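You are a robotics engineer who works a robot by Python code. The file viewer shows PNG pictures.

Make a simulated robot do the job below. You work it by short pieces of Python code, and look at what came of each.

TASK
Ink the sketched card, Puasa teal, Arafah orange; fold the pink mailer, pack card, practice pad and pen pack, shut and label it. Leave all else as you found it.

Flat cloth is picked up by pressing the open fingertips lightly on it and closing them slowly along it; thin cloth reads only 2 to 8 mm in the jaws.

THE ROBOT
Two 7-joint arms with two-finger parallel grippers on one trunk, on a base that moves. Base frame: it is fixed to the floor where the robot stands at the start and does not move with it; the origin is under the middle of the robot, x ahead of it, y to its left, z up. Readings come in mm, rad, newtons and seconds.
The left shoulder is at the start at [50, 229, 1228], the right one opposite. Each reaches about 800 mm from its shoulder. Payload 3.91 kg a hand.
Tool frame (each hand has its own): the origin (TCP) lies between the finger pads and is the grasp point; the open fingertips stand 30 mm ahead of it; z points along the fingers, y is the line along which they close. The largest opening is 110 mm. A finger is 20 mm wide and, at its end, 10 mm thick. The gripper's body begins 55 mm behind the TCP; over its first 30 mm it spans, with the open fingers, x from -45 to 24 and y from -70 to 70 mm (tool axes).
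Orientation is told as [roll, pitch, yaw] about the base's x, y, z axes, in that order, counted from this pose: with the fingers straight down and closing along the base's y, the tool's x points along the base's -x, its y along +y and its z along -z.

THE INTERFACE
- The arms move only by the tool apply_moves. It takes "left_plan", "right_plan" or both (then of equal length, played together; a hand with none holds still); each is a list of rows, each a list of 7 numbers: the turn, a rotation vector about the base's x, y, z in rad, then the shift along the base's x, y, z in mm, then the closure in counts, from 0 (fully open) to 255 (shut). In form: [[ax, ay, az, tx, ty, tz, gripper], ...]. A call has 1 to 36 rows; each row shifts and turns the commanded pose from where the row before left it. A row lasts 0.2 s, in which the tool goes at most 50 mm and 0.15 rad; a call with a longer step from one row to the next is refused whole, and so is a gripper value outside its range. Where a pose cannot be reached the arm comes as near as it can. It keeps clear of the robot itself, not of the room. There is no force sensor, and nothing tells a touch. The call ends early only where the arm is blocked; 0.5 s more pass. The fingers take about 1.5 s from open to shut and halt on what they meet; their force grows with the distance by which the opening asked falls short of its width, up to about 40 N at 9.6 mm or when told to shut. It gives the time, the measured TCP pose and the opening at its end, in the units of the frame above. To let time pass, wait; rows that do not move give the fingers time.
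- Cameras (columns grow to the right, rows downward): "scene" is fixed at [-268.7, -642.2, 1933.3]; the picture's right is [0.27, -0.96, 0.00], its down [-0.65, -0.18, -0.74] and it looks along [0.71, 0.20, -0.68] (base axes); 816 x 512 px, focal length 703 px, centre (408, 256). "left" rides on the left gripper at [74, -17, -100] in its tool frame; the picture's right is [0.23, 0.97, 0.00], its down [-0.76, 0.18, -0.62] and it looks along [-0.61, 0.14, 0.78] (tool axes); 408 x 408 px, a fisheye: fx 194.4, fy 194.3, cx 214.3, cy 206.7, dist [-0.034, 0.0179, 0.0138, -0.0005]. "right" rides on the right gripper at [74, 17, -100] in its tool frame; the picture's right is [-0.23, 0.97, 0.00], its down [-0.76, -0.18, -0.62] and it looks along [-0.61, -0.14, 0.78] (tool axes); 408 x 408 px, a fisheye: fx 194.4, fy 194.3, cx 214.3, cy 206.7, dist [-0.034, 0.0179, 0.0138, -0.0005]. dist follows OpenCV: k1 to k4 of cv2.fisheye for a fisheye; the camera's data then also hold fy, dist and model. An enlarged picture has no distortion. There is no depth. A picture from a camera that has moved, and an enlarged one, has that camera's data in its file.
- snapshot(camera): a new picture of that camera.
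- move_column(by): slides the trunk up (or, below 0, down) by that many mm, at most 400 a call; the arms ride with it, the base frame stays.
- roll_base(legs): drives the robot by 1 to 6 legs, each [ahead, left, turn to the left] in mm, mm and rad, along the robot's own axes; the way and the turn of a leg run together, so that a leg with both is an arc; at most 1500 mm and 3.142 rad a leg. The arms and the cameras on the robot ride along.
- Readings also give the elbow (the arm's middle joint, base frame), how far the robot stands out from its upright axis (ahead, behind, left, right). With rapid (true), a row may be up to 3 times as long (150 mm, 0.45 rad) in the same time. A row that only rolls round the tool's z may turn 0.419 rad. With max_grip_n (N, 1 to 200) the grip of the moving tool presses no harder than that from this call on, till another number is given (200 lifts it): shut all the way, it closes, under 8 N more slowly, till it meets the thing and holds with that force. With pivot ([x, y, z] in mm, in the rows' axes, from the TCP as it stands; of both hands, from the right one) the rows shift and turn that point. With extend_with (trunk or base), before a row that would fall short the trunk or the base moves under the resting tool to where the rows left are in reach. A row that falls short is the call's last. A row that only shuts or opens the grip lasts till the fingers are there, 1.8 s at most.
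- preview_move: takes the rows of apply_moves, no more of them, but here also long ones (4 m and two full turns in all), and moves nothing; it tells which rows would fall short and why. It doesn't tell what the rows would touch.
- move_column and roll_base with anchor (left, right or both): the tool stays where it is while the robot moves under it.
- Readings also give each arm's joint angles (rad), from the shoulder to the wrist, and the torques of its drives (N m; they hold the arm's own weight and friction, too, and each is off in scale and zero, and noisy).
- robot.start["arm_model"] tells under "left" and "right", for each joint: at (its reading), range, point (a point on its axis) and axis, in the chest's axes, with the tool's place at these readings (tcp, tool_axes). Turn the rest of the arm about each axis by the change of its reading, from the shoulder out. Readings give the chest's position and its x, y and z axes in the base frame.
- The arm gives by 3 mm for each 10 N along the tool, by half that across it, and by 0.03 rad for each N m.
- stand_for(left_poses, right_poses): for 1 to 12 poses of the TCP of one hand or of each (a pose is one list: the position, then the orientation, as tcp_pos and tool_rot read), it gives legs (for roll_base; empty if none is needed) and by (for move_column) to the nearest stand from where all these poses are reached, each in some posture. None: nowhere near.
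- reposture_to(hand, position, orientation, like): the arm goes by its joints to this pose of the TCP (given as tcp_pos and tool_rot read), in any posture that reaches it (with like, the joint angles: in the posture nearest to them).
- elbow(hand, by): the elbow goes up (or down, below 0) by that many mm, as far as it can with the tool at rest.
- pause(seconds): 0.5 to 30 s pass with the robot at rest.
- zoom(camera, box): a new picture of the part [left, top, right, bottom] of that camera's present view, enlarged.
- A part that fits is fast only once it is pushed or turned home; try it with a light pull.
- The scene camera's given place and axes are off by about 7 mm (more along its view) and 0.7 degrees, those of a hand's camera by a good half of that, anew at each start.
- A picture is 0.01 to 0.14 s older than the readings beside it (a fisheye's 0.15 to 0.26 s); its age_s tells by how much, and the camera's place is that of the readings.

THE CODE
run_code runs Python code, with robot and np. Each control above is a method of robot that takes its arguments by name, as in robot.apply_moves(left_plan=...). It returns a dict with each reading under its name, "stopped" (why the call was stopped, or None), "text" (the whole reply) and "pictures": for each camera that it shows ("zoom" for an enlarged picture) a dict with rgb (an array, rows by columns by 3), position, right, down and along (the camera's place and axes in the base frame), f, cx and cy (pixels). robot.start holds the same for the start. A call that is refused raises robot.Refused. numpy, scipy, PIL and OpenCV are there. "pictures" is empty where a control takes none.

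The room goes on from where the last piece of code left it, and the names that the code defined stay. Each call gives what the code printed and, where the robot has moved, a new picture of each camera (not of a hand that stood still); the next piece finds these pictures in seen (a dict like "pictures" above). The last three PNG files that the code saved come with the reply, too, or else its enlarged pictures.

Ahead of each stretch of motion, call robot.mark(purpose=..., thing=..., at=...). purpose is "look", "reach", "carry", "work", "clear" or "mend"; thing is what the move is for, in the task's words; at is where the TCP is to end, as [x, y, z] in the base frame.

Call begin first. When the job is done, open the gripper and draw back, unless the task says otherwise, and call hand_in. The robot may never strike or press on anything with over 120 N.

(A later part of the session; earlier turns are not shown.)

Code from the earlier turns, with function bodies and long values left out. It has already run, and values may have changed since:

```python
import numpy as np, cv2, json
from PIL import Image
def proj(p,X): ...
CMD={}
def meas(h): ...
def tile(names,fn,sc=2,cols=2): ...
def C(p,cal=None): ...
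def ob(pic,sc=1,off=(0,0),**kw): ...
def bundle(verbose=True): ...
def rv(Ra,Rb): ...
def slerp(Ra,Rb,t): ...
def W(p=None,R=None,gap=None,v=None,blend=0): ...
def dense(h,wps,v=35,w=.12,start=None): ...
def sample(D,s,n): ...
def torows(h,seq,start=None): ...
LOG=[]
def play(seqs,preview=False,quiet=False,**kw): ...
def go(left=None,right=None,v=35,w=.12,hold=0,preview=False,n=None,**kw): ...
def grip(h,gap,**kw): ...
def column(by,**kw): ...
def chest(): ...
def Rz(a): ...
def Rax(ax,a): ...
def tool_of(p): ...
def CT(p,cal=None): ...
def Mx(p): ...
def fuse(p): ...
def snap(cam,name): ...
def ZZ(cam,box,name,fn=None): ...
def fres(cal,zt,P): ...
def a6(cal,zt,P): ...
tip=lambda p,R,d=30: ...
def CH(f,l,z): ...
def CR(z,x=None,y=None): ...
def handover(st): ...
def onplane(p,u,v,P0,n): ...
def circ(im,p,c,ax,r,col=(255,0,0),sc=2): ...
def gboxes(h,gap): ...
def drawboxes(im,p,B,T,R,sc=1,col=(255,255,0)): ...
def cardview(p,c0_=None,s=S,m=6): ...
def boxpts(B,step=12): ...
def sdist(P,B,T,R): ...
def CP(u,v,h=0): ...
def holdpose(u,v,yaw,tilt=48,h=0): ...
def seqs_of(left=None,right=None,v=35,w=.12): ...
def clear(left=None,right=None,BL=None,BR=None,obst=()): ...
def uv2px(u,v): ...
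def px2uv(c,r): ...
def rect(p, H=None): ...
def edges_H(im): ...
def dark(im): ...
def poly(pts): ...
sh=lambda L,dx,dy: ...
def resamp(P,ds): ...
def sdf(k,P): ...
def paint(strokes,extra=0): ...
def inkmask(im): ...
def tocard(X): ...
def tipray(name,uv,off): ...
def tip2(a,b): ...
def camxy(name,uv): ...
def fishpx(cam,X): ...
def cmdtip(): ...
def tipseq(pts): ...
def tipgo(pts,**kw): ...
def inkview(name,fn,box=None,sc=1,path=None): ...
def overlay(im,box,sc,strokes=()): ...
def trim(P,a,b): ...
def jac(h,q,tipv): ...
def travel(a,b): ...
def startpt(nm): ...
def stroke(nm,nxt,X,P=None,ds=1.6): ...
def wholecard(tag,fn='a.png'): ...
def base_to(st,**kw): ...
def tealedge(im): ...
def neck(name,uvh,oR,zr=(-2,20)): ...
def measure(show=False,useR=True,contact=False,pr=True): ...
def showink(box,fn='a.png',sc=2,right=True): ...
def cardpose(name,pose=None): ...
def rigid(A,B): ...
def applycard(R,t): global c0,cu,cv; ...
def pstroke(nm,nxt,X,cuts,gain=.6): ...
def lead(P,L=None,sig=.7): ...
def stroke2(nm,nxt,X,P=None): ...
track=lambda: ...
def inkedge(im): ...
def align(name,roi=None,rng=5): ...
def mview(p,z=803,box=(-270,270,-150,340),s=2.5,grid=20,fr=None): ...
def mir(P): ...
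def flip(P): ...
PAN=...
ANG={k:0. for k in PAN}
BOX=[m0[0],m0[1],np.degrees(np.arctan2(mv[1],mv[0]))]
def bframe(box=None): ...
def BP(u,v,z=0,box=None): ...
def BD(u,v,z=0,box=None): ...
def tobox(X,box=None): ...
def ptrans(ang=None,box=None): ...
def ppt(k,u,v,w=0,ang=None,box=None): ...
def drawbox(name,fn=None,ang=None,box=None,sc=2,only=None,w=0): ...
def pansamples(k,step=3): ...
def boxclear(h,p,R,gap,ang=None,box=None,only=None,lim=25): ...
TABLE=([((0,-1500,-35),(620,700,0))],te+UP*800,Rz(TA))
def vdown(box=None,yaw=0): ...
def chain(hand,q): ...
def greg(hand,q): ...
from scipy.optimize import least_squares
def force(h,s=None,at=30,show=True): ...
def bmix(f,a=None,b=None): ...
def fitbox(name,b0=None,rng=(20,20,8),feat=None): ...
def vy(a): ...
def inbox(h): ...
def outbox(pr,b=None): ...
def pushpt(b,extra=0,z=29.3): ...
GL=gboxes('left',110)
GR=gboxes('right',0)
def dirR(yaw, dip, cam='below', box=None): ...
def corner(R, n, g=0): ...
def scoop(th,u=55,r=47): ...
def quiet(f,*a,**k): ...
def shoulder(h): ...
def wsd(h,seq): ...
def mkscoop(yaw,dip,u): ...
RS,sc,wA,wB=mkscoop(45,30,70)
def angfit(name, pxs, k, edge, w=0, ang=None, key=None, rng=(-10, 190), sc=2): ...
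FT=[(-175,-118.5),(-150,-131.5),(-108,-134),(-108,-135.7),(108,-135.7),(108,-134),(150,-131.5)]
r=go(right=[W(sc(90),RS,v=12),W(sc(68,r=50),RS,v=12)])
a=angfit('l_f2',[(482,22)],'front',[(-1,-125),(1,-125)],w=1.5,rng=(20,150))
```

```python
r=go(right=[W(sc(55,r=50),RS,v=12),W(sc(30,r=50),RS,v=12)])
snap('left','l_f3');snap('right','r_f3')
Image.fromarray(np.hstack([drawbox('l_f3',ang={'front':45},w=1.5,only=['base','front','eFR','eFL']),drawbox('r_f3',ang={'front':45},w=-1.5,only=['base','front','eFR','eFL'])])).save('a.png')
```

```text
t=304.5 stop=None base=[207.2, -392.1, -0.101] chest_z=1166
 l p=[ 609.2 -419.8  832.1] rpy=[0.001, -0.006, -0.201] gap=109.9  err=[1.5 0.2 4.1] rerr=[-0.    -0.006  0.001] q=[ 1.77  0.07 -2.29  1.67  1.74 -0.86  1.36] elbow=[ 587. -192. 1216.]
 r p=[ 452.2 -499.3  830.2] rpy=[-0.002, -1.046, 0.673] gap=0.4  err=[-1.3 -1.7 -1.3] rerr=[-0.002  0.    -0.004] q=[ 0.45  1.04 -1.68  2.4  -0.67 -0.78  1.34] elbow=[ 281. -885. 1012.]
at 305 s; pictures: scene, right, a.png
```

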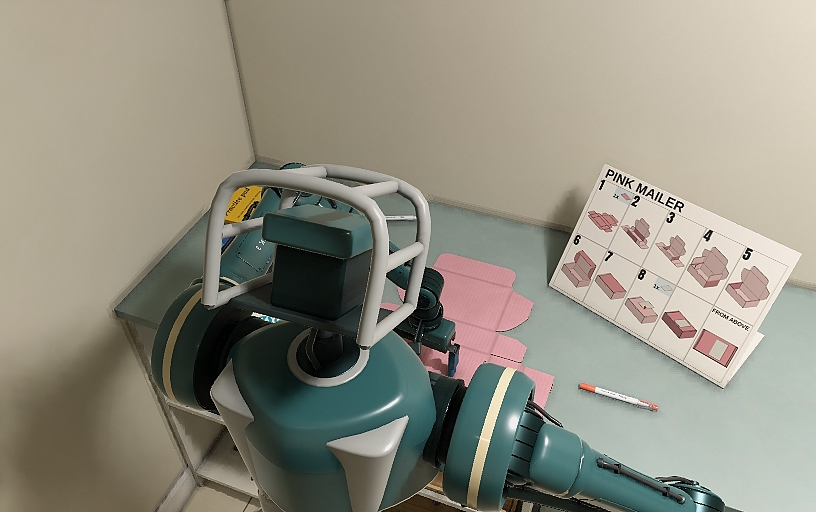

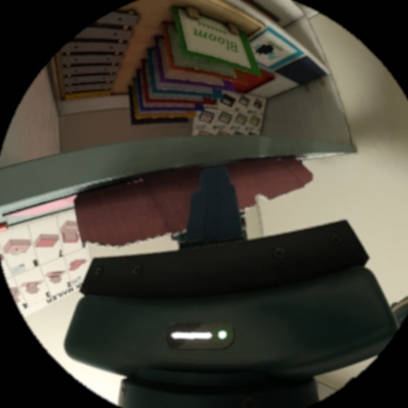

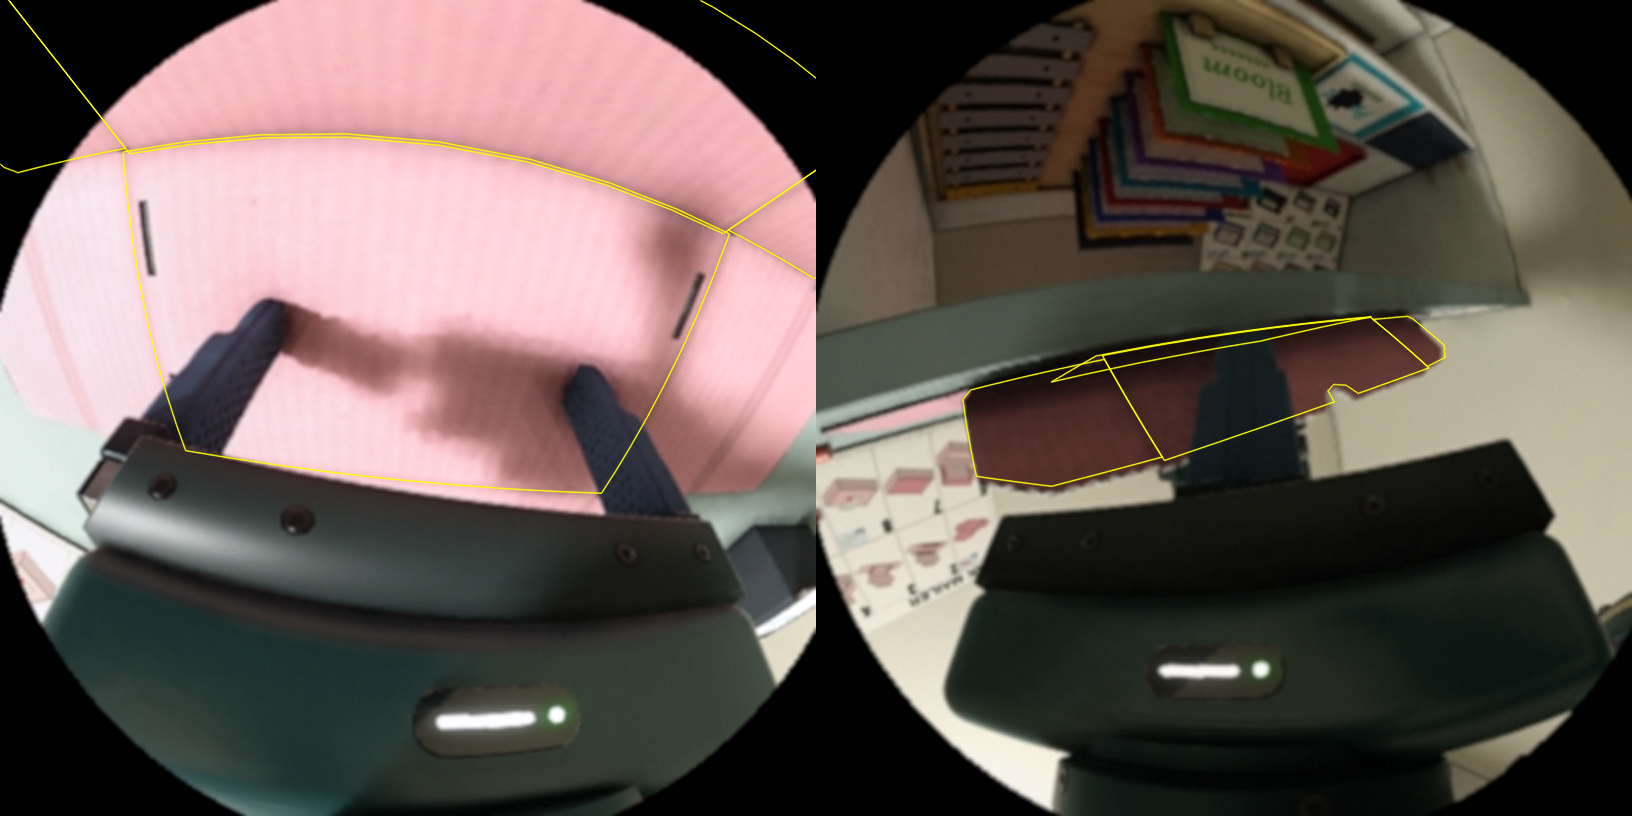

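```python
def silfit(name,key,ang=None,rng=(0,150),only=None,step=1,roi=None,show=True):
    # fit one crease angle by pink silhouette overlap
    p=C(name);im=p['rgb'].astype(float);S=2
    m=cv2.resize(((im[...,0]-im[...,1])/(im.sum(2)/3+10)).astype(np.float32),None,fx=S,fy=S);M=np.clip((m-.07)*25,-1,1)
    blue=cv2.resize((im[...,2]-im[...,0]).astype(np.float32),None,fx=S,fy=S)>6;M[blue]=0
    out=[]
    for a in np.arange(*rng,step):
        T=ptrans({**(ang or {}),key:a});mk_=np.zeros(M.shape,np.uint8)
        for k,(_,_,_,P) in PAN.items():
            if only and k not in only: continue
            P=np.array(P+P[:1],float);Q=np.vstack([a_+(b-a_)*np.linspace(0,1,9)[:,None] for a_,b in zip(P,P[1:])])
            for w in(-1.5,1.5):
                X=np.c_[Q,np.full(len(Q),w)]@T[k][0].T+T[k][1];cv2.fillPoly(mk_,[np.int32(np.clip(proj(p,X)*S-.5,-2e4,2e4)*8)],1,cv2.LINE_8,3)
        out.append(((M*mk_).sum(),a))
    a=max(out)[1]
    if show: print(name,key,a)
    return float(a)
FR=['front','eFR','eFL']
for n in('r_f1','r_f2','r_f3'): a=silfit(n,'front',only=FR,rng=(20,130))
print(boxclear('right',*meas('right'),0,{'front':a},only=['front']))
ZZ('right',[60,130,330,270],'z1')
Image.fromarray(np.hstack([drawbox('z1',ang={'front':t},w=-1.5,only=FR) for t in(a,)])).save('a.png')
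Image.fromarray(np.hstack([drawbox('r_f3',ang={'front':t},w=-1.5,only=FR,sc=3)[400:800,150:1000] for t in(45,52)])).save('b.png')
```

```text
r_f1 front 100
r_f2 front 61
r_f3 front 47
{'front': 15.8}
at 305 s; pictures: a.png, b.png
```

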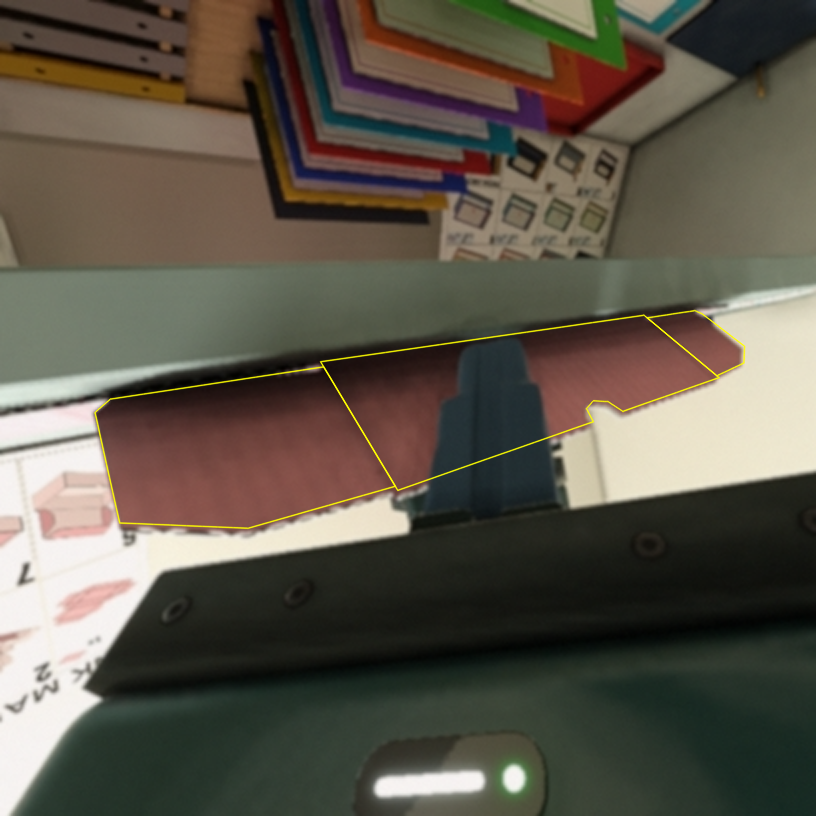

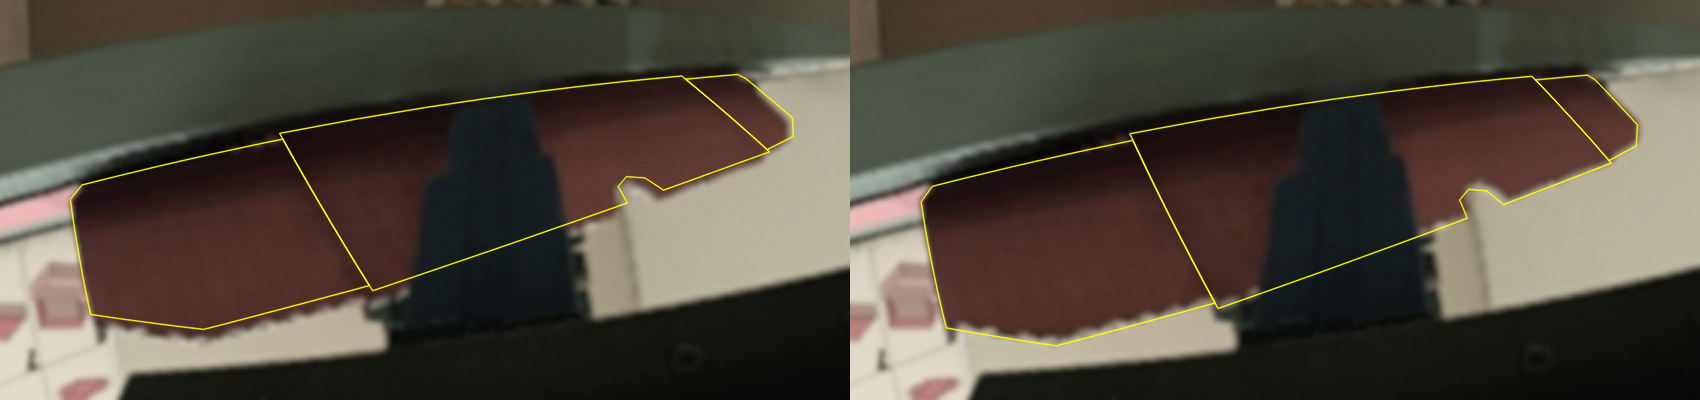

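```python
def pushpose(k,u,v,ang,R,side=-1,g=0,extra=0):
    # TCP so that the fingertip touches panel k at flat (u,v), from its outer (side=-1) or inner (+1) face
    Rk,t=ptrans(ang)[k];n=-side*Rk[:,2];P=Rk@np.array([u,v,side*1.5])+t
    h=(corner(R,n,g)-30*R[:,2])@n
    return P-n*(h-extra)-30*R[:,2]
def fp(t,u=82,r=42): return pushpose('front',u,-71.5-r,{'front':t},RS)
wB=[W(fp(t,70+12*min(1,(t-45)/50)),RS,v=14) for t in(45,60,75,90,105,120,135,145,150)]
r=go(right=wB,preview=True)
clear(None,wB,BL=GL,BR=GR)
for t in(90,120,135,145,150): print(t,boxclear('right',fp(t),RS,0,{'front':t}),boxclear('left',*meas('left'),110,{'front':t}),round(sdist(boxpts(GR,6)@RS.T+fp(t),GL,*meas('left')).min()),round(sdist(boxpts(GR,6)@RS.T+fp(t),*TABLE).min()))
```

```text
9 rows; every row is in reach
[[ 94  84  78  69  59  48  39  31  27]
 [ -2  -2  -2  -2  -2  -2  -2  -2  -2]
 [-11  -6   3  10  14  15  12   6   2]
 [230 230 230 230 230 230 230 230 230]]
90 {'front': 0.0, 'eFR': 10.7} {'base': -1.0} 63 35
120 {'front': 0.9, 'eFR': 12.1} {'base': -1.0, 'front': 23.2} 41 34
135 {'front': 1.5, 'eFR': 12.2} {'base': -1.0, 'front': 10.2} 35 30
145 {'base': 22.6, 'front': 1.6, 'eFR': 12.0} {'base': -1.0, 'front': 3.3} 30 26
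150 {'base': 20.2, 'front': 1.8, 'eFR': 11.9} {'base': -1.0, 'front': 0.5} 29 23
at 305 s; pictures: scene
```

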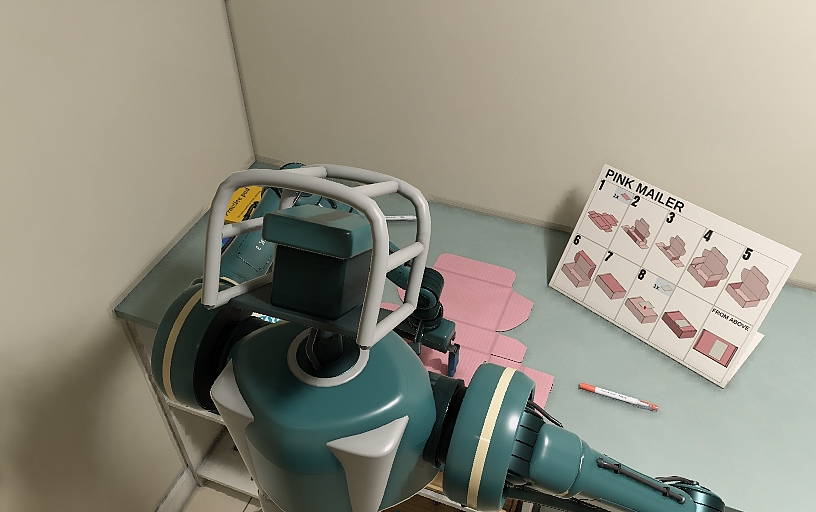

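```python
off=np.array([2.5,0,-1.5])
robot.mark(purpose='work',thing='pink mailer front wall',at=list(map(float,fp(143))))
r=go(right=[W(fp(t,70+12*min(1,(t-45)/50))+off,RS,v=14) for t in(45,60,75,90,105,120,132,143)])
force('right');force('left')
snap('left','l_f4');snap('right','r_f4')
Image.fromarray(np.hstack([drawbox('l_f4',ang={'front':143},w=-1.5,only=['base']+FR),drawbox('r_f4',ang={'front':143},w=-1.5,only=['base']+FR)])).save('a.png')
```

```text
t=306.5 stop=None base=[207.1, -392.1, -0.101] chest_z=1169
 l p=[ 609.2 -419.9  832.1] rpy=[0.001, -0.006, -0.198] gap=109.6  err=[1.5 0.1 4.1] rerr=[-0.    -0.006  0.004] q=[ 1.76  0.07 -2.29  1.66  1.74 -0.86  1.36] elbow=[ 584. -193. 1214.]
 r p=[ 530.9 -521.6  850. ] rpy=[0.009, -1.047, 0.669] gap=0.4  err=[-4.8  0.4  1.3] rerr=[0.003 0.003 0.001] q=[ 0.69  1.07 -1.61  2.31 -0.35 -0.61  1.28] elbow=[ 313. -893. 1038.]
right force on hand (box u,v,z) [ 0.2 -8.3 -1.3] dtau [ 3.72  0.1   3.68 -1.2  -0.28 -1.08  0.03]
left force on hand (box u,v,z) [-0.8  2.8 10.5] dtau [-4.75 -0.66 -2.15  1.94  0.48  0.16 -0.04]
at 306 s; pictures: scene, right, a.png
```

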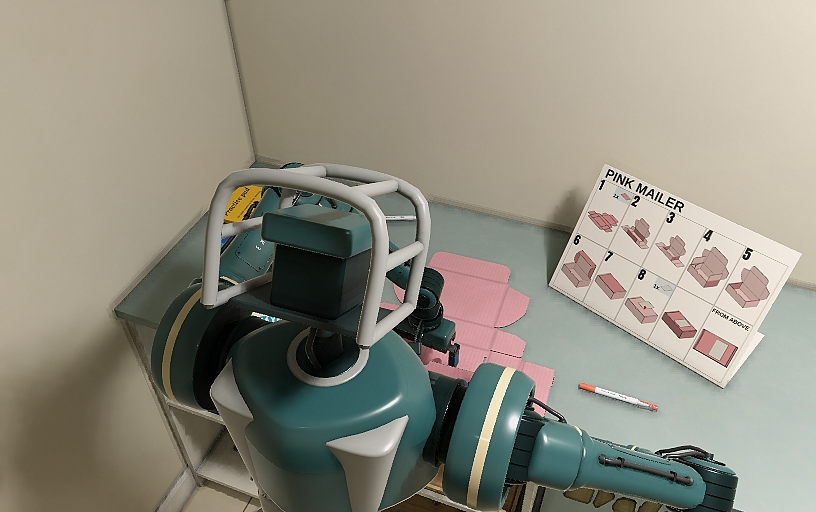

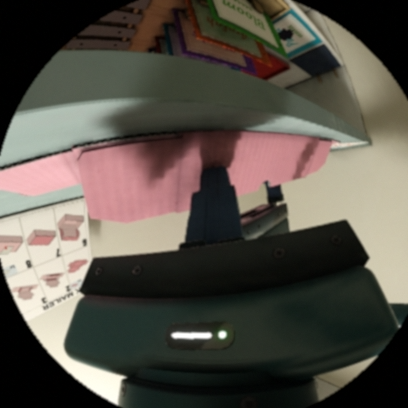

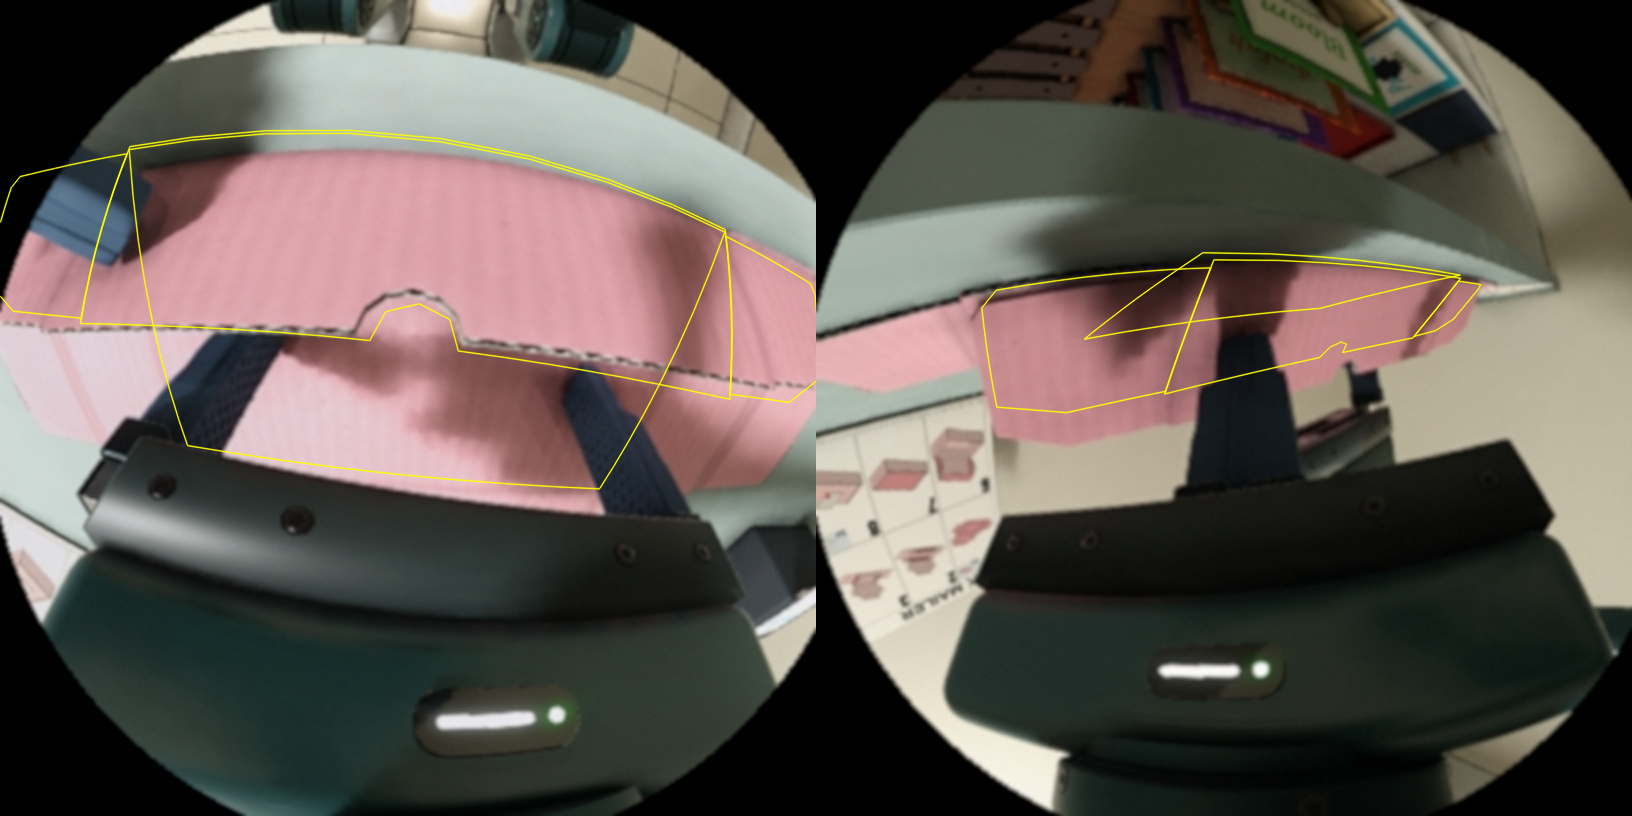

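```python
def pfit(obs,keys,ang=None,box=None,freebox=True,sc=2,prior=.02):
    # obs: (pic, [px...], panel, polyline or single point in flat uv, w)
    ang={**ANG,**(ang or {})};b0=np.array(box or BOX,float);cams={o[0]:C(o[0]) for o in obs}
    def res(x):
        b=b0+(x[:3] if freebox else 0);T=ptrans({**ang,**dict(zip(keys,x[3:]))},list(b));out=[]
        for n,pxs,k,E,w in obs:
            E=np.array(E,float).reshape(-1,2);pxs=np.array(pxs,float).reshape(-1,2)/sc
            Q=E if len(E)==1 else np.vstack([a+(b_-a)*np.linspace(0,1,25)[:,None] for a,b_ in zip(E,E[1:])])
            uv=proj(cams[n],np.c_[Q,np.full(len(Q),w)]@T[k][0].T+T[k][1])
            if len(E)==1: out+=list((uv[0]-pxs[0]));continue
            a,d=uv[:-1],np.diff(uv,axis=0);L=(d**2).sum(1)+1e-9
            for q in pxs:
                t=np.clip(((q-a)*d).sum(1)/L,0,1);e=q-a-t[:,None]*d;i=np.argmin((e**2).sum(1)+(L<1e-6)*1e6);out.append(np.sign(d[i,0]*e[i,1]-d[i,1]*e[i,0])*np.linalg.norm(e[i]))
        return np.r_[out,x[:3]*prior]
    o=least_squares(res,np.r_[0,0,0,[ang[k] for k in keys]],diff_step=None,x_scale=1.)
    b=list(map(float,b0+o.x[:3]));A=dict(zip(keys,map(float,np.round(o.x[3:],1))));print('box',np.round(b,1),A,'res',np.round(o.fun[:-3],1));return b,A
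b,A=pfit([('l_f4',[(350,150),(600,195),(200,163)],'front',[(-108,-71.5),(108,-71.5)],-1.5),('l_f4',[(100,329),(300,329),(600,357)],'front',FT,-1),('l_f4',[(412,291)],'front',[(0,-125)],-1.5),
 ('r_f4',[(1070-816,445)],'eFR',[(150,-131.5)],-1.5),('r_f4',[(1150-816,430),(1430-816,352)],'front',FT,-1.5),('l_f4',[(28,402)],'iR',[(246,65.7)],1.5)],['front'],{'front':128})
Image.fromarray(np.hstack([drawbox('l_f4',ang=A,box=b,w=-1.5),drawbox('r_f4',ang=A,box=b,w=-1.5,only=['base']+FR)])).save('a.png')
snap('scene','s_f4');drawbox('s_f4','b.png',ang=A,box=b,w=1.5)
print(boxclear('left',*meas('left'),110,A,b),boxclear('right',*meas('right'),0,A,b),tobox(meas('left')[0],b))
```

```text
box [ 611.8 -432.2   -6. ] {'front': 125.1} res [-1.3 -1.3 -5.  -4.2 -0.1  4.9 -1.2  1.6  1.4  2.7  0.6 -0.8  1.7  9.1]
{'base': -1.0, 'front': 12.8} {'base': 23.3, 'front': -2.3, 'eFR': 9.2} [-11.9929  -3.9235  32.1   ]
at 306 s; pictures: a.png, b.png
```

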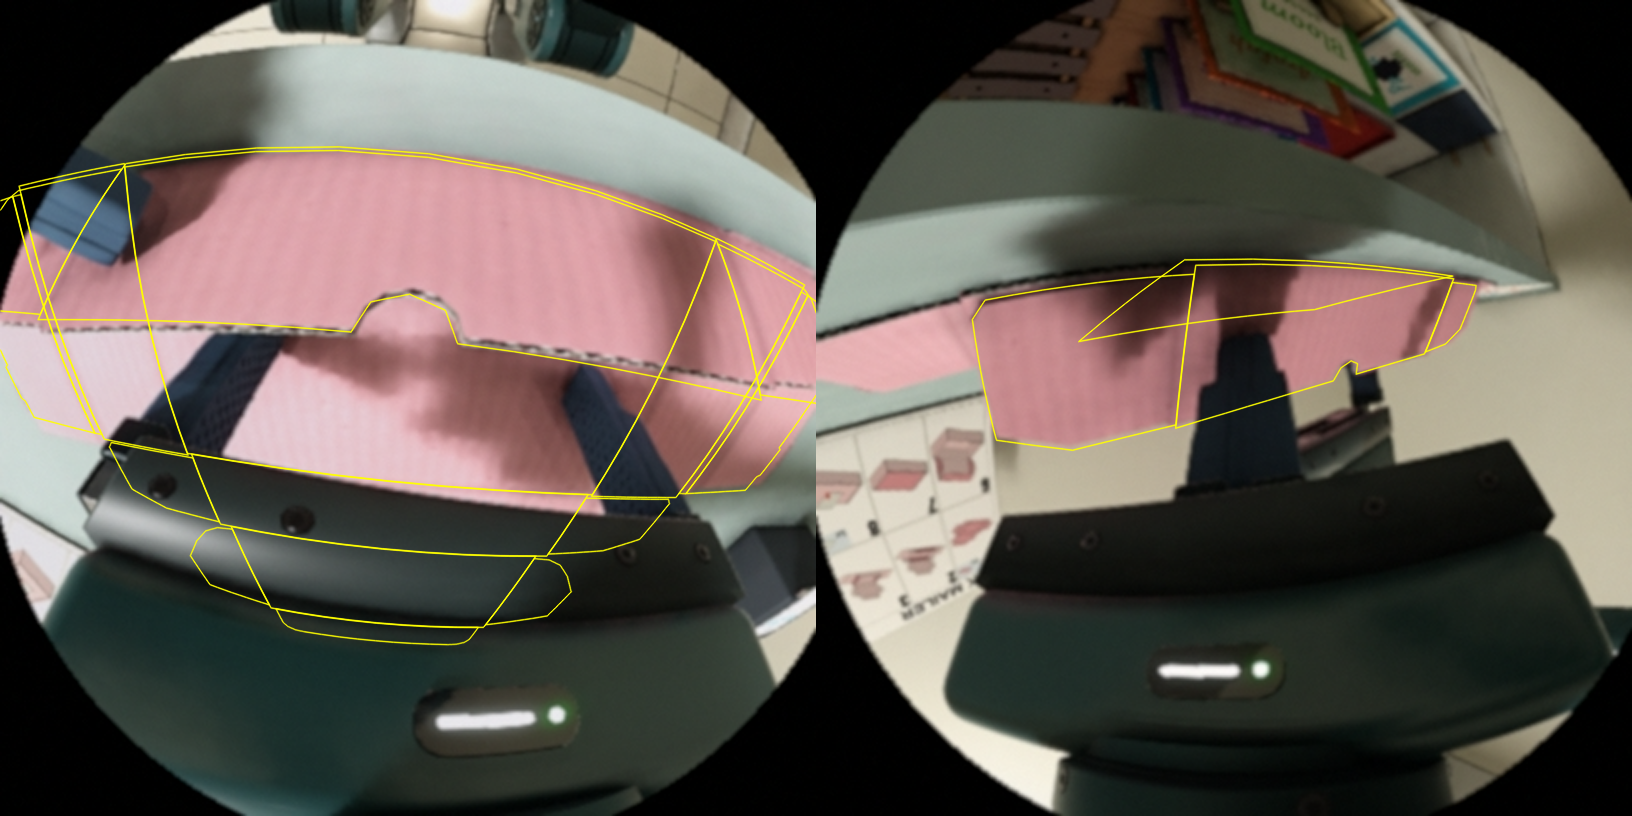

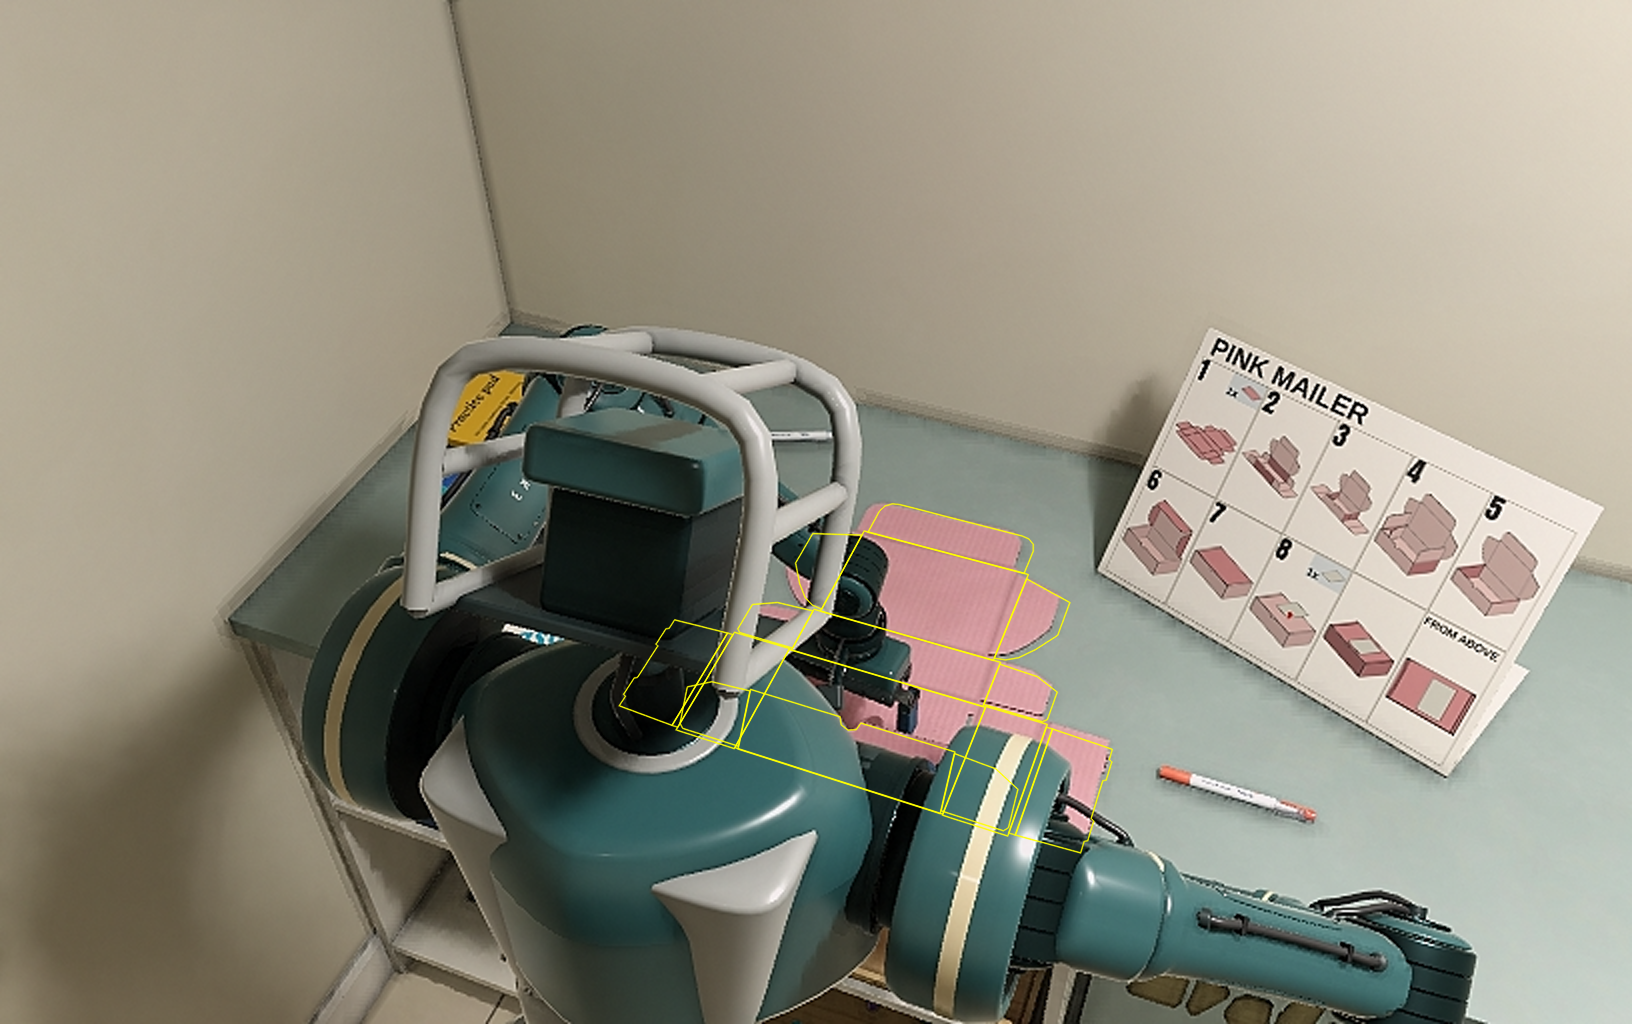

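```python
def pfit(obs,keys,ang=None,box=None,freebox=True,sc=2,prior=.02):
    ang={**ANG,**(ang or {})};b0=np.array(box or BOX,float);cams={o[0]:C(o[0]) for o in obs}
    def res(x):
        b=b0+(x[:3] if freebox else 0);T=ptrans({**ang,**dict(zip(keys,x[3:]))},list(b));out=[]
        for n,pxs,k,E,w in obs:
            E=np.array(E,float).reshape(-1,2);pxs=np.array(pxs,float).reshape(-1,2)/sc
            Q=E if len(E)==1 else np.vstack([E[:1]]+[a+(b_-a)*np.linspace(0,1,25)[1:,None] for a,b_ in zip(E,E[1:])])
            uv=proj(cams[n],np.c_[Q,np.full(len(Q),w)]@T[k][0].T+T[k][1])
            if len(E)==1: out+=list((uv[0]-pxs[0]));continue
            a,d=uv[:-1],np.diff(uv,axis=0);L=(d**2).sum(1)+1e-9
            for q in pxs:
                t=np.clip(((q-a)*d).sum(1)/L,0,1);e=q-a-t[:,None]*d;i=np.argmin((e**2).sum(1));out.append(np.sign(d[i,0]*e[i,1]-d[i,1]*e[i,0])*np.linalg.norm(e[i]))
        return np.r_[out,x[:3]*prior]
    x=np.r_[0,0,0,[ang[k] for k in keys]].astype(float)
    for it in range(25):
        r=res(x);J=np.stack([(res(x+d*.1)-res(x-d*.1))/.2 for d in np.eye(len(x))],1);dx=-np.linalg.solve(J.T@J+.02*np.eye(len(x)),J.T@r);x+=dx/max(1,abs(dx).max()/6)
        if abs(dx).max()<.02: break
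    b=list(map(float,b0+x[:3]));A=dict(zip(keys,map(float,np.round(x[3:],1))));print('box',np.round(b,1),A,'res',np.round(res(x)[:-3],1));return b,A
b,A=pfit([('l_f4',[(350,150),(600,195),(200,163)],'front',[(-108,-71.5),(108,-71.5)],-1.5),('l_f4',[(100,329),(300,329),(600,357)],'front',FT,-1),('l_f4',[(412,291)],'front',[(0,-125)],-1.5),
 ('r_f4',[(1070-816,445)],'eFR',[(150,-131.5)],-1.5),('r_f4',[(1150-816,430),(1430-816,352)],'front',FT,-1.5),('l_f4',[(28,402)],'iR',[(246,65.7)],1.5),('s_f4',[(1057,600)],'dR',[(155,250)],1.5)],['front'],{'front':128})
Image.fromarray(np.hstack([drawbox('l_f4',ang=A,box=b,w=-1.5),drawbox('r_f4',ang=A,box=b,w=-1.5,only=['base']+FR)])).save('a.png')
print(boxclear('left',*meas('left'),110,A,b),boxclear('right',*meas('right'),0,A,b),tobox(meas('left')[0],b))
for t in(130,135,138,141): print(t,boxclear('left',*meas('left'),110,{'front':t},b))
```

```text
box [ 611.7 -431.6   -5.6] {'front': 125.2} res [-1.3 -2.3 -4.4 -3.3  0.   4.  -0.4  1.4  1.5  2.3  0.4 -0.7  2.8 10.3  5.4  0.7]
{'base': -1.0, 'front': 12.4} {'base': 23.3, 'front': -1.8, 'eFR': 9.9} [-11.3736  -3.612   32.1   ]
130 {'base': -1.0, 'front': 8.3}
135 {'base': -1.0, 'front': 4.2}
138 {'base': -1.0, 'front': 2.0}
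141 {'base': -1.0, 'front': 0.1}
at 306 s; pictures: a.png
```

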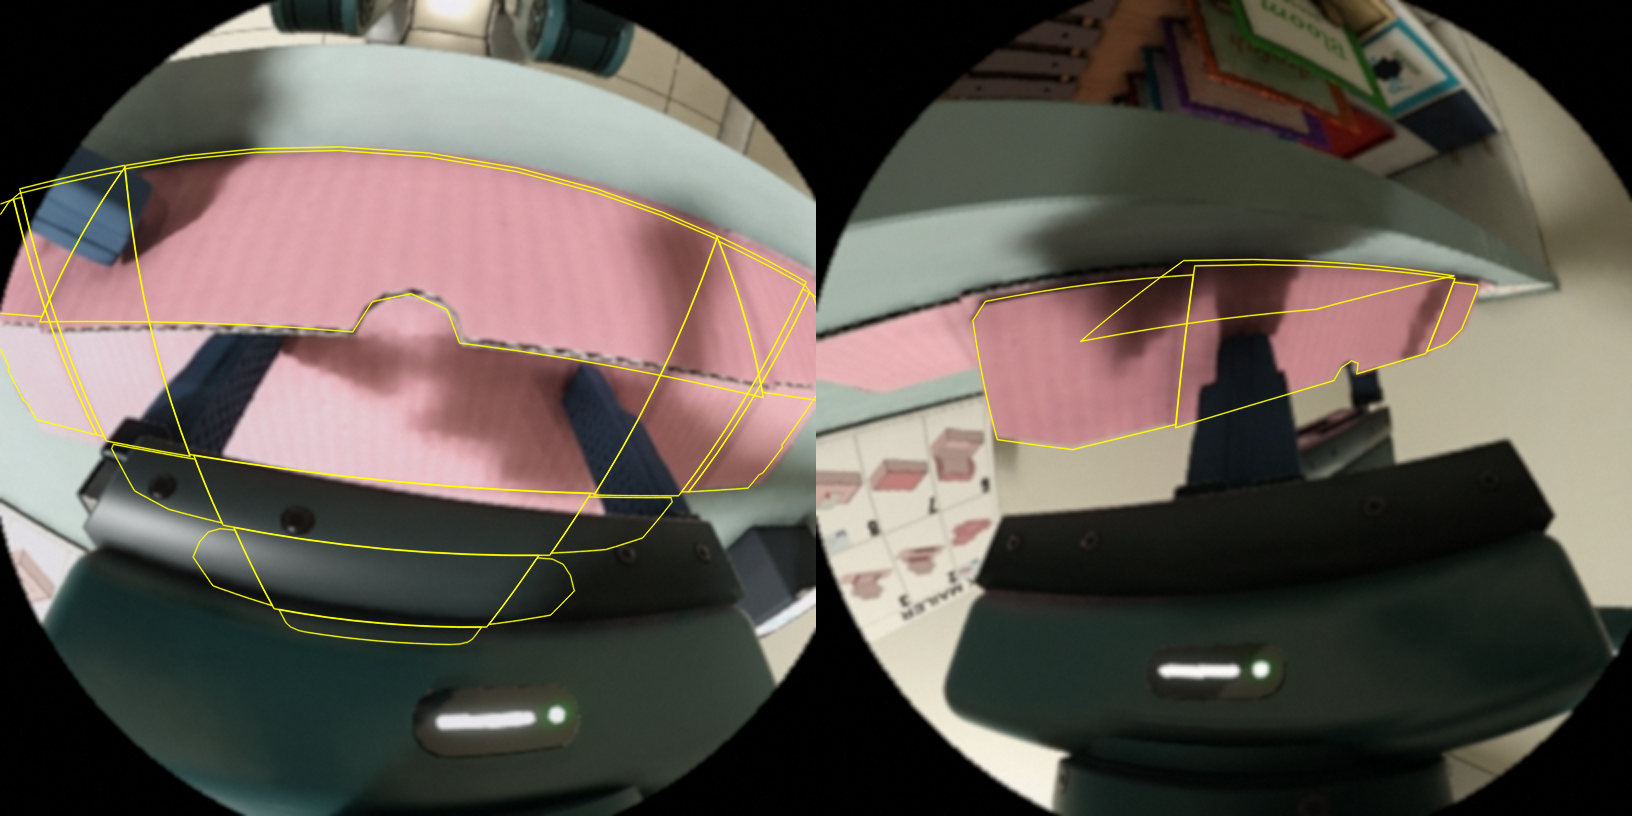

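```python
b,A=pfit([('l_f4',[(350,150),(600,195),(200,163)],'front',[(-108,-71.5),(108,-71.5)],-1.5),('l_f4',[(100,329),(300,329),(600,357)],'front',FT,-1),('l_f4',[(412,291)],'front',[(0,-125)],-1.5),
 ('r_f4',[(1070-816,445)],'eFR',[(150,-131.5)],-1.5),('r_f4',[(1150-816,430),(1430-816,352)],'front',FT,-1.5),('s_f4',[(1057,600)],'dR',[(155,250)],1.5)],['front'],{'front':128})
Image.fromarray(np.hstack([drawbox('l_f4',ang=A,box=b,w=-1.5),drawbox('r_f4',ang=A,box=b,w=-1.5,only=['base']+FR)])).save('a.png')
print(boxclear('left',*meas('left'),110,A,b),boxclear('right',*meas('right'),0,A,b),tobox(meas('left')[0],b))
for t in(130,135,138,141): print(t,boxclear('left',*meas('left'),110,{'front':t},b))
```

```text
box [ 612.3 -430.3   -4. ] {'front': 124.1} res [ 0.3 -3.9 -0.8  0.1  0.8  1.2  0.   1.   1.2  2.7  0.8  0.4  2.2 -1.7]
{'base': -1.0, 'front': 11.3} {'base': 23.3, 'front': -1.0, 'eFR': 12.0} [-10.1299  -3.7646  32.1   ]
130 {'base': -1.0, 'front': 6.2}
135 {'base': -1.0, 'front': 2.2}
138 {'base': -1.0, 'front': -0.0}
141 {'base': -1.0, 'front': -1.8}
at 306 s; pictures: a.png
```

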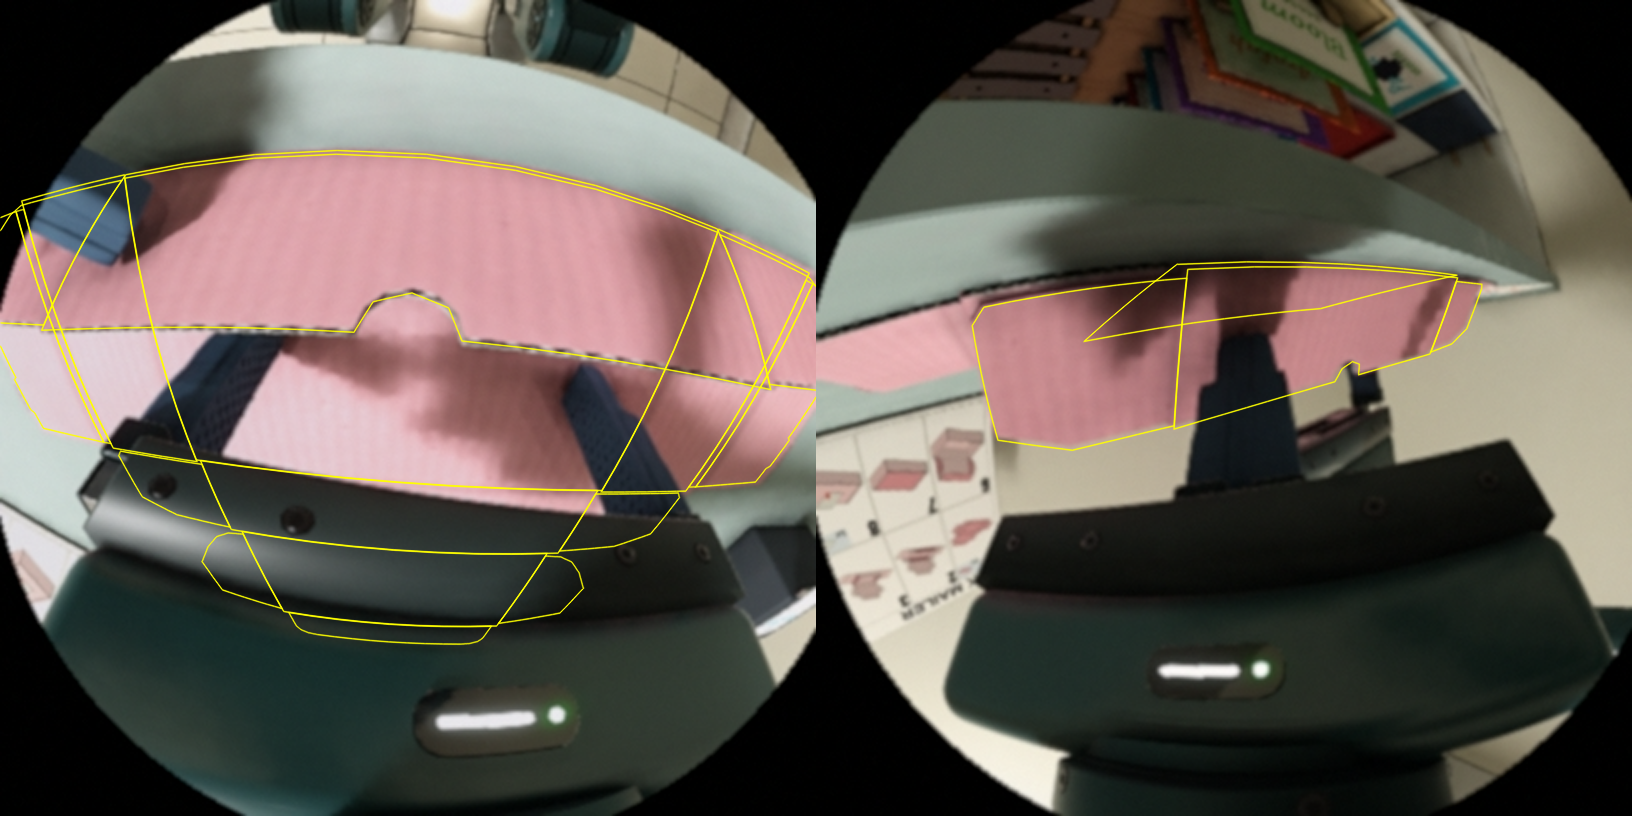

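```python
BOX[:]=[612.,-430.3,-4.2]
pl=CMD['left'][0]+[0,0,-3];Rl=Rz(7)@CMD['left'][1]
pr=CMD['right'][0];pm=meas('right')[0]
# where the finger must be for 143 deg, contact about 36 mm from the hinge
tgt=pushpose('front',80,-71.5-42,{'front':143},RS);print(tobox(pm),tobox(tgt))
for t in(143,146): print(boxclear('left',meas('left')[0],Rl,110,{'front':t}))
d=tgt-pm;d=d-BD(1,0,0)*(d@BD(1,0,0));print(bframe()[1].T@d,sdist(boxpts(GR,6)@RS.T+pm+d,GL,meas('left')[0],Rl).min())
```

```text
[ 96.9944 -74.1956  50.    ] [ 97.6856 -63.1933  50.0092]
{'base': -0.9, 'front': 5.3}
{'base': -0.9, 'front': 3.4}
[-0.     11.0022  0.0092] 29.772098770999992
at 306 s; pictures: none, as the robot has not moved
```

```python
robot.mark(purpose='work',thing='pink mailer front wall',at=list(map(float,pm+BD(0,4,-6))))
sl=[(CMD['left'][0]+[0,0,-3*min(1,f*2)],Rz(7*min(1,f*1.5))@CMD['left'][1],0) for f in np.linspace(0,1,7)[1:]]
sr=[(pr+BD(0,5,-7)*max(0,(f-1/3)*1.5),RS,255) for f in np.linspace(0,1,7)[1:]]
r=play({'left':sl,'right':sr})
force('right');force('left')
snap('left','l_f5');snap('right','r_f5')
Image.fromarray(np.hstack([drawbox('l_f5',ang={'front':143},w=-1.5,only=['base']+FR),drawbox('r_f5',ang={'front':143},w=-1.5,only=['base']+FR)])).save('a.png')
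```

```text
t=307.9 stop=None base=[207.1, -392.1, -0.101] chest_z=1167
 l p=[ 606.6 -420.4  832.3] rpy=[-0.001, -0.005, -0.111] gap=109.9  err=[-1.1 -0.4  7.3] rerr=[-0.001 -0.005 -0.031] q=[ 1.7   0.13 -2.2   1.66  1.65 -0.96  1.46] elbow=[ 590. -174. 1193.]
 r p=[ 538.7 -522.5  846.9] rpy=[-0.009, -1.063, 0.686] gap=0.4  err=[-2.  -0.1  5.2] rerr=[ 0.006 -0.015  0.003] q=[ 0.71  1.06 -1.63  2.29 -0.38 -0.59  1.31] elbow=[ 316. -894. 1041.]
right force on hand (box u,v,z) [ 2.9 -3.8  9.5] dtau [ 0.05  0.   -1.65 -2.71  1.25 -0.49  0.17]
left force on hand (box u,v,z) [-2.4  1.4 17.8] dtau [-6.85 -1.12 -3.79  0.09  0.7   0.56  0.84]
at 308 s; pictures: scene, right, left, a.png
```

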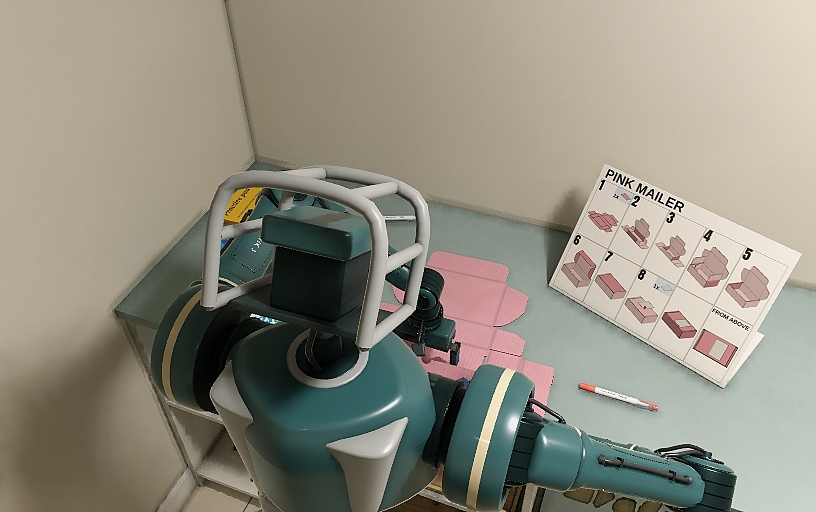

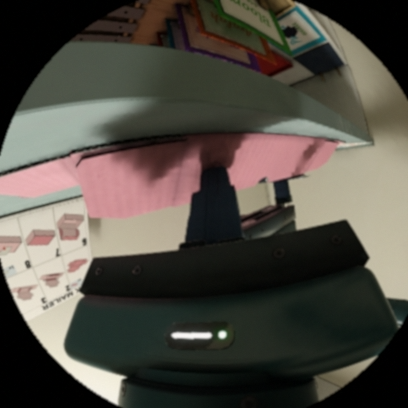

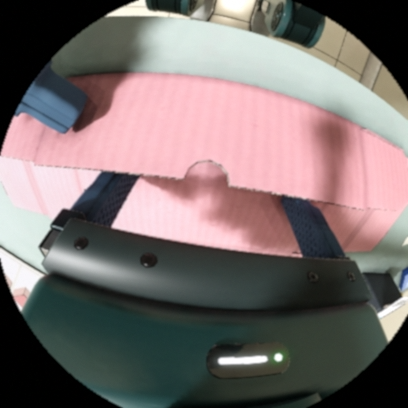

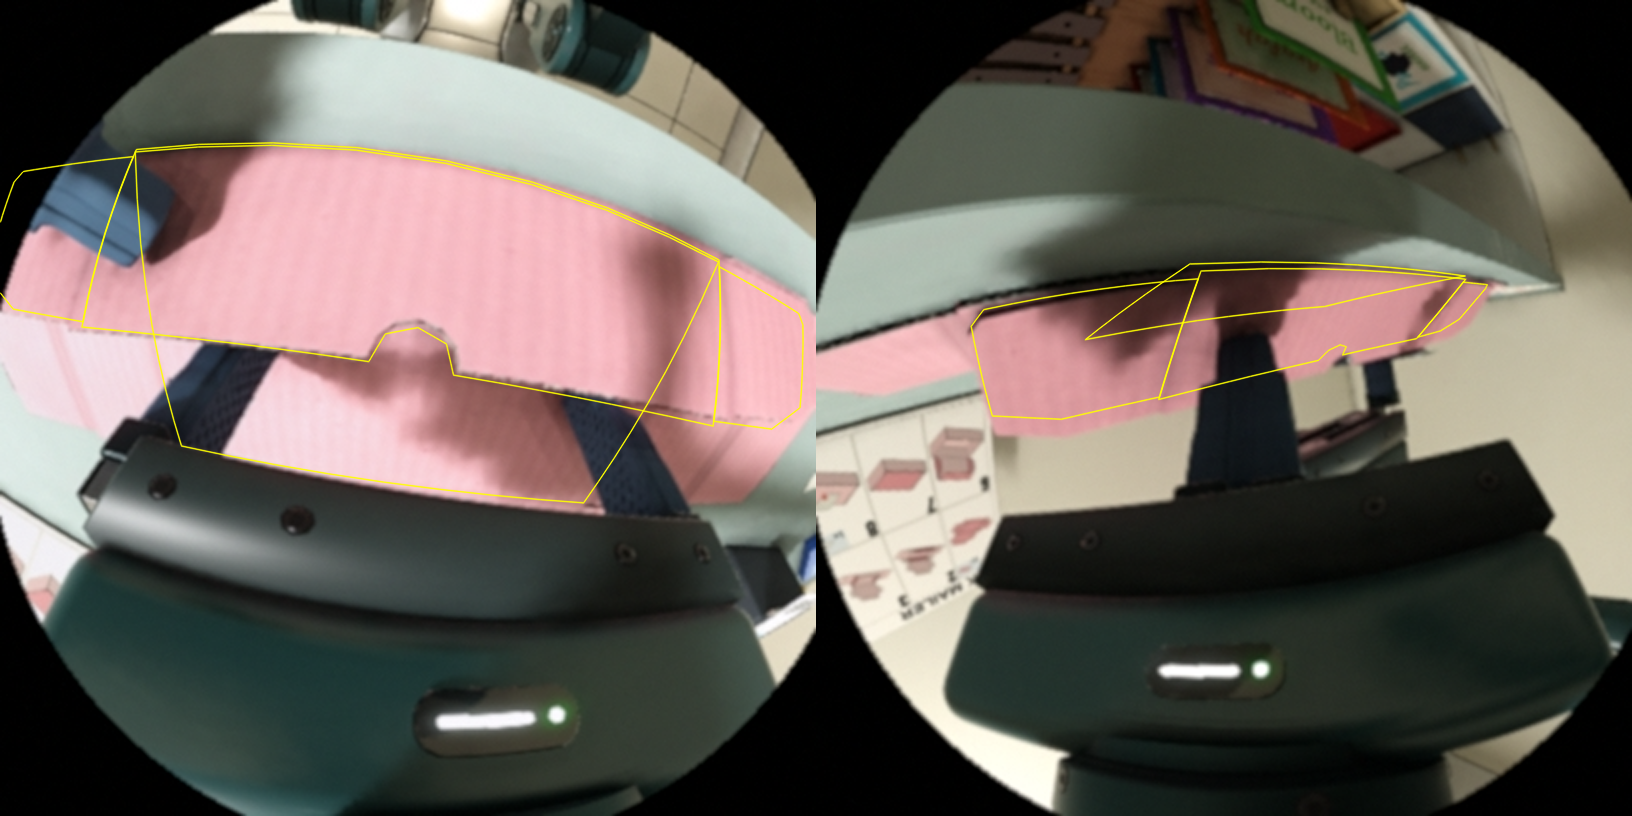

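```python
b,A=pfit([('l_f5',[(300,146),(520,177),(150,151)],'front',[(-108,-71.5),(108,-71.5)],-1.5),('l_f5',[(100,329),(300,352),(600,399)],'front',FT,-1),('l_f5',[(415,321)],'front',[(0,-125)],-1.5),
 ('r_f5',[(1062-816,437)],'eFR',[(150,-131.5)],-1.5),('r_f5',[(1150-816,419),(1430-816,349)],'front',FT,-1.5)],['front'],{'front':135})
print(boxclear('left',*meas('left'),110,A,b),boxclear('right',*meas('right'),0,A,b),tobox(meas('left')[0],b))
for t in(138,141,144,147): print(t,boxclear('left',*meas('left'),110,{'front':t},b))
for s,c in LOG[-7:]: force('right',s)
```

```text
box [ 612.8 -431.6   -3.7] {'front': 134.6} res [ 0.5  1.5  0.9 -0.4 -1.5 -0.8 -0.4 -0.1  0.7  0.5 -0.8 -2.6]
{'base': -0.8, 'front': 5.1} {'base': 20.6, 'front': -1.5, 'eFR': 11.2} [-10.7637  -6.902   32.3   ]
138 {'base': -0.8, 'front': 2.6}
141 {'base': -0.8, 'front': 0.5}
144 {'base': -0.8, 'front': -1.4}
147 {'base': -0.8, 'front': -3.2}
right force on hand (box u,v,z) [-0.3  1.4 -2.3] dtau [ 0.66  0.06  0.31  0.16  0.24 -0.25 -0.01]
right force on hand (box u,v,z) [ 4.7 -5.9  2.3] dtau [ 3.67 -0.17  2.12  0.18  0.19  0.16  0.06]
right force on hand (box u,v,z) [ 2.3 -6.6  1.1] dtau [ 2.55 -0.32  2.37 -1.03 -0.06 -0.47  0.09]
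right force on hand (box u,v,z) [ 1.5 -4.4 -0.3] dtau [ 2.67  0.52  2.04 -0.23 -0.1  -0.1   0.11]
right force on hand (box u,v,z) [ 1.6 -2.9 -0.4] dtau [ 3.48  0.22  1.35  0.68  0.19  0.03 -0.02]
right force on hand (box u,v,z) [-0.1 -8.3 -1.3] dtau [ 3.72  0.1   3.68 -1.2  -0.28 -1.08  0.03]
right force on hand (box u,v,z) [ 2.9 -3.8  9.5] dtau [ 0.05  0.   -1.65 -2.71  1.25 -0.49  0.17]
at 308 s; pictures: none, as the robot has not moved
```

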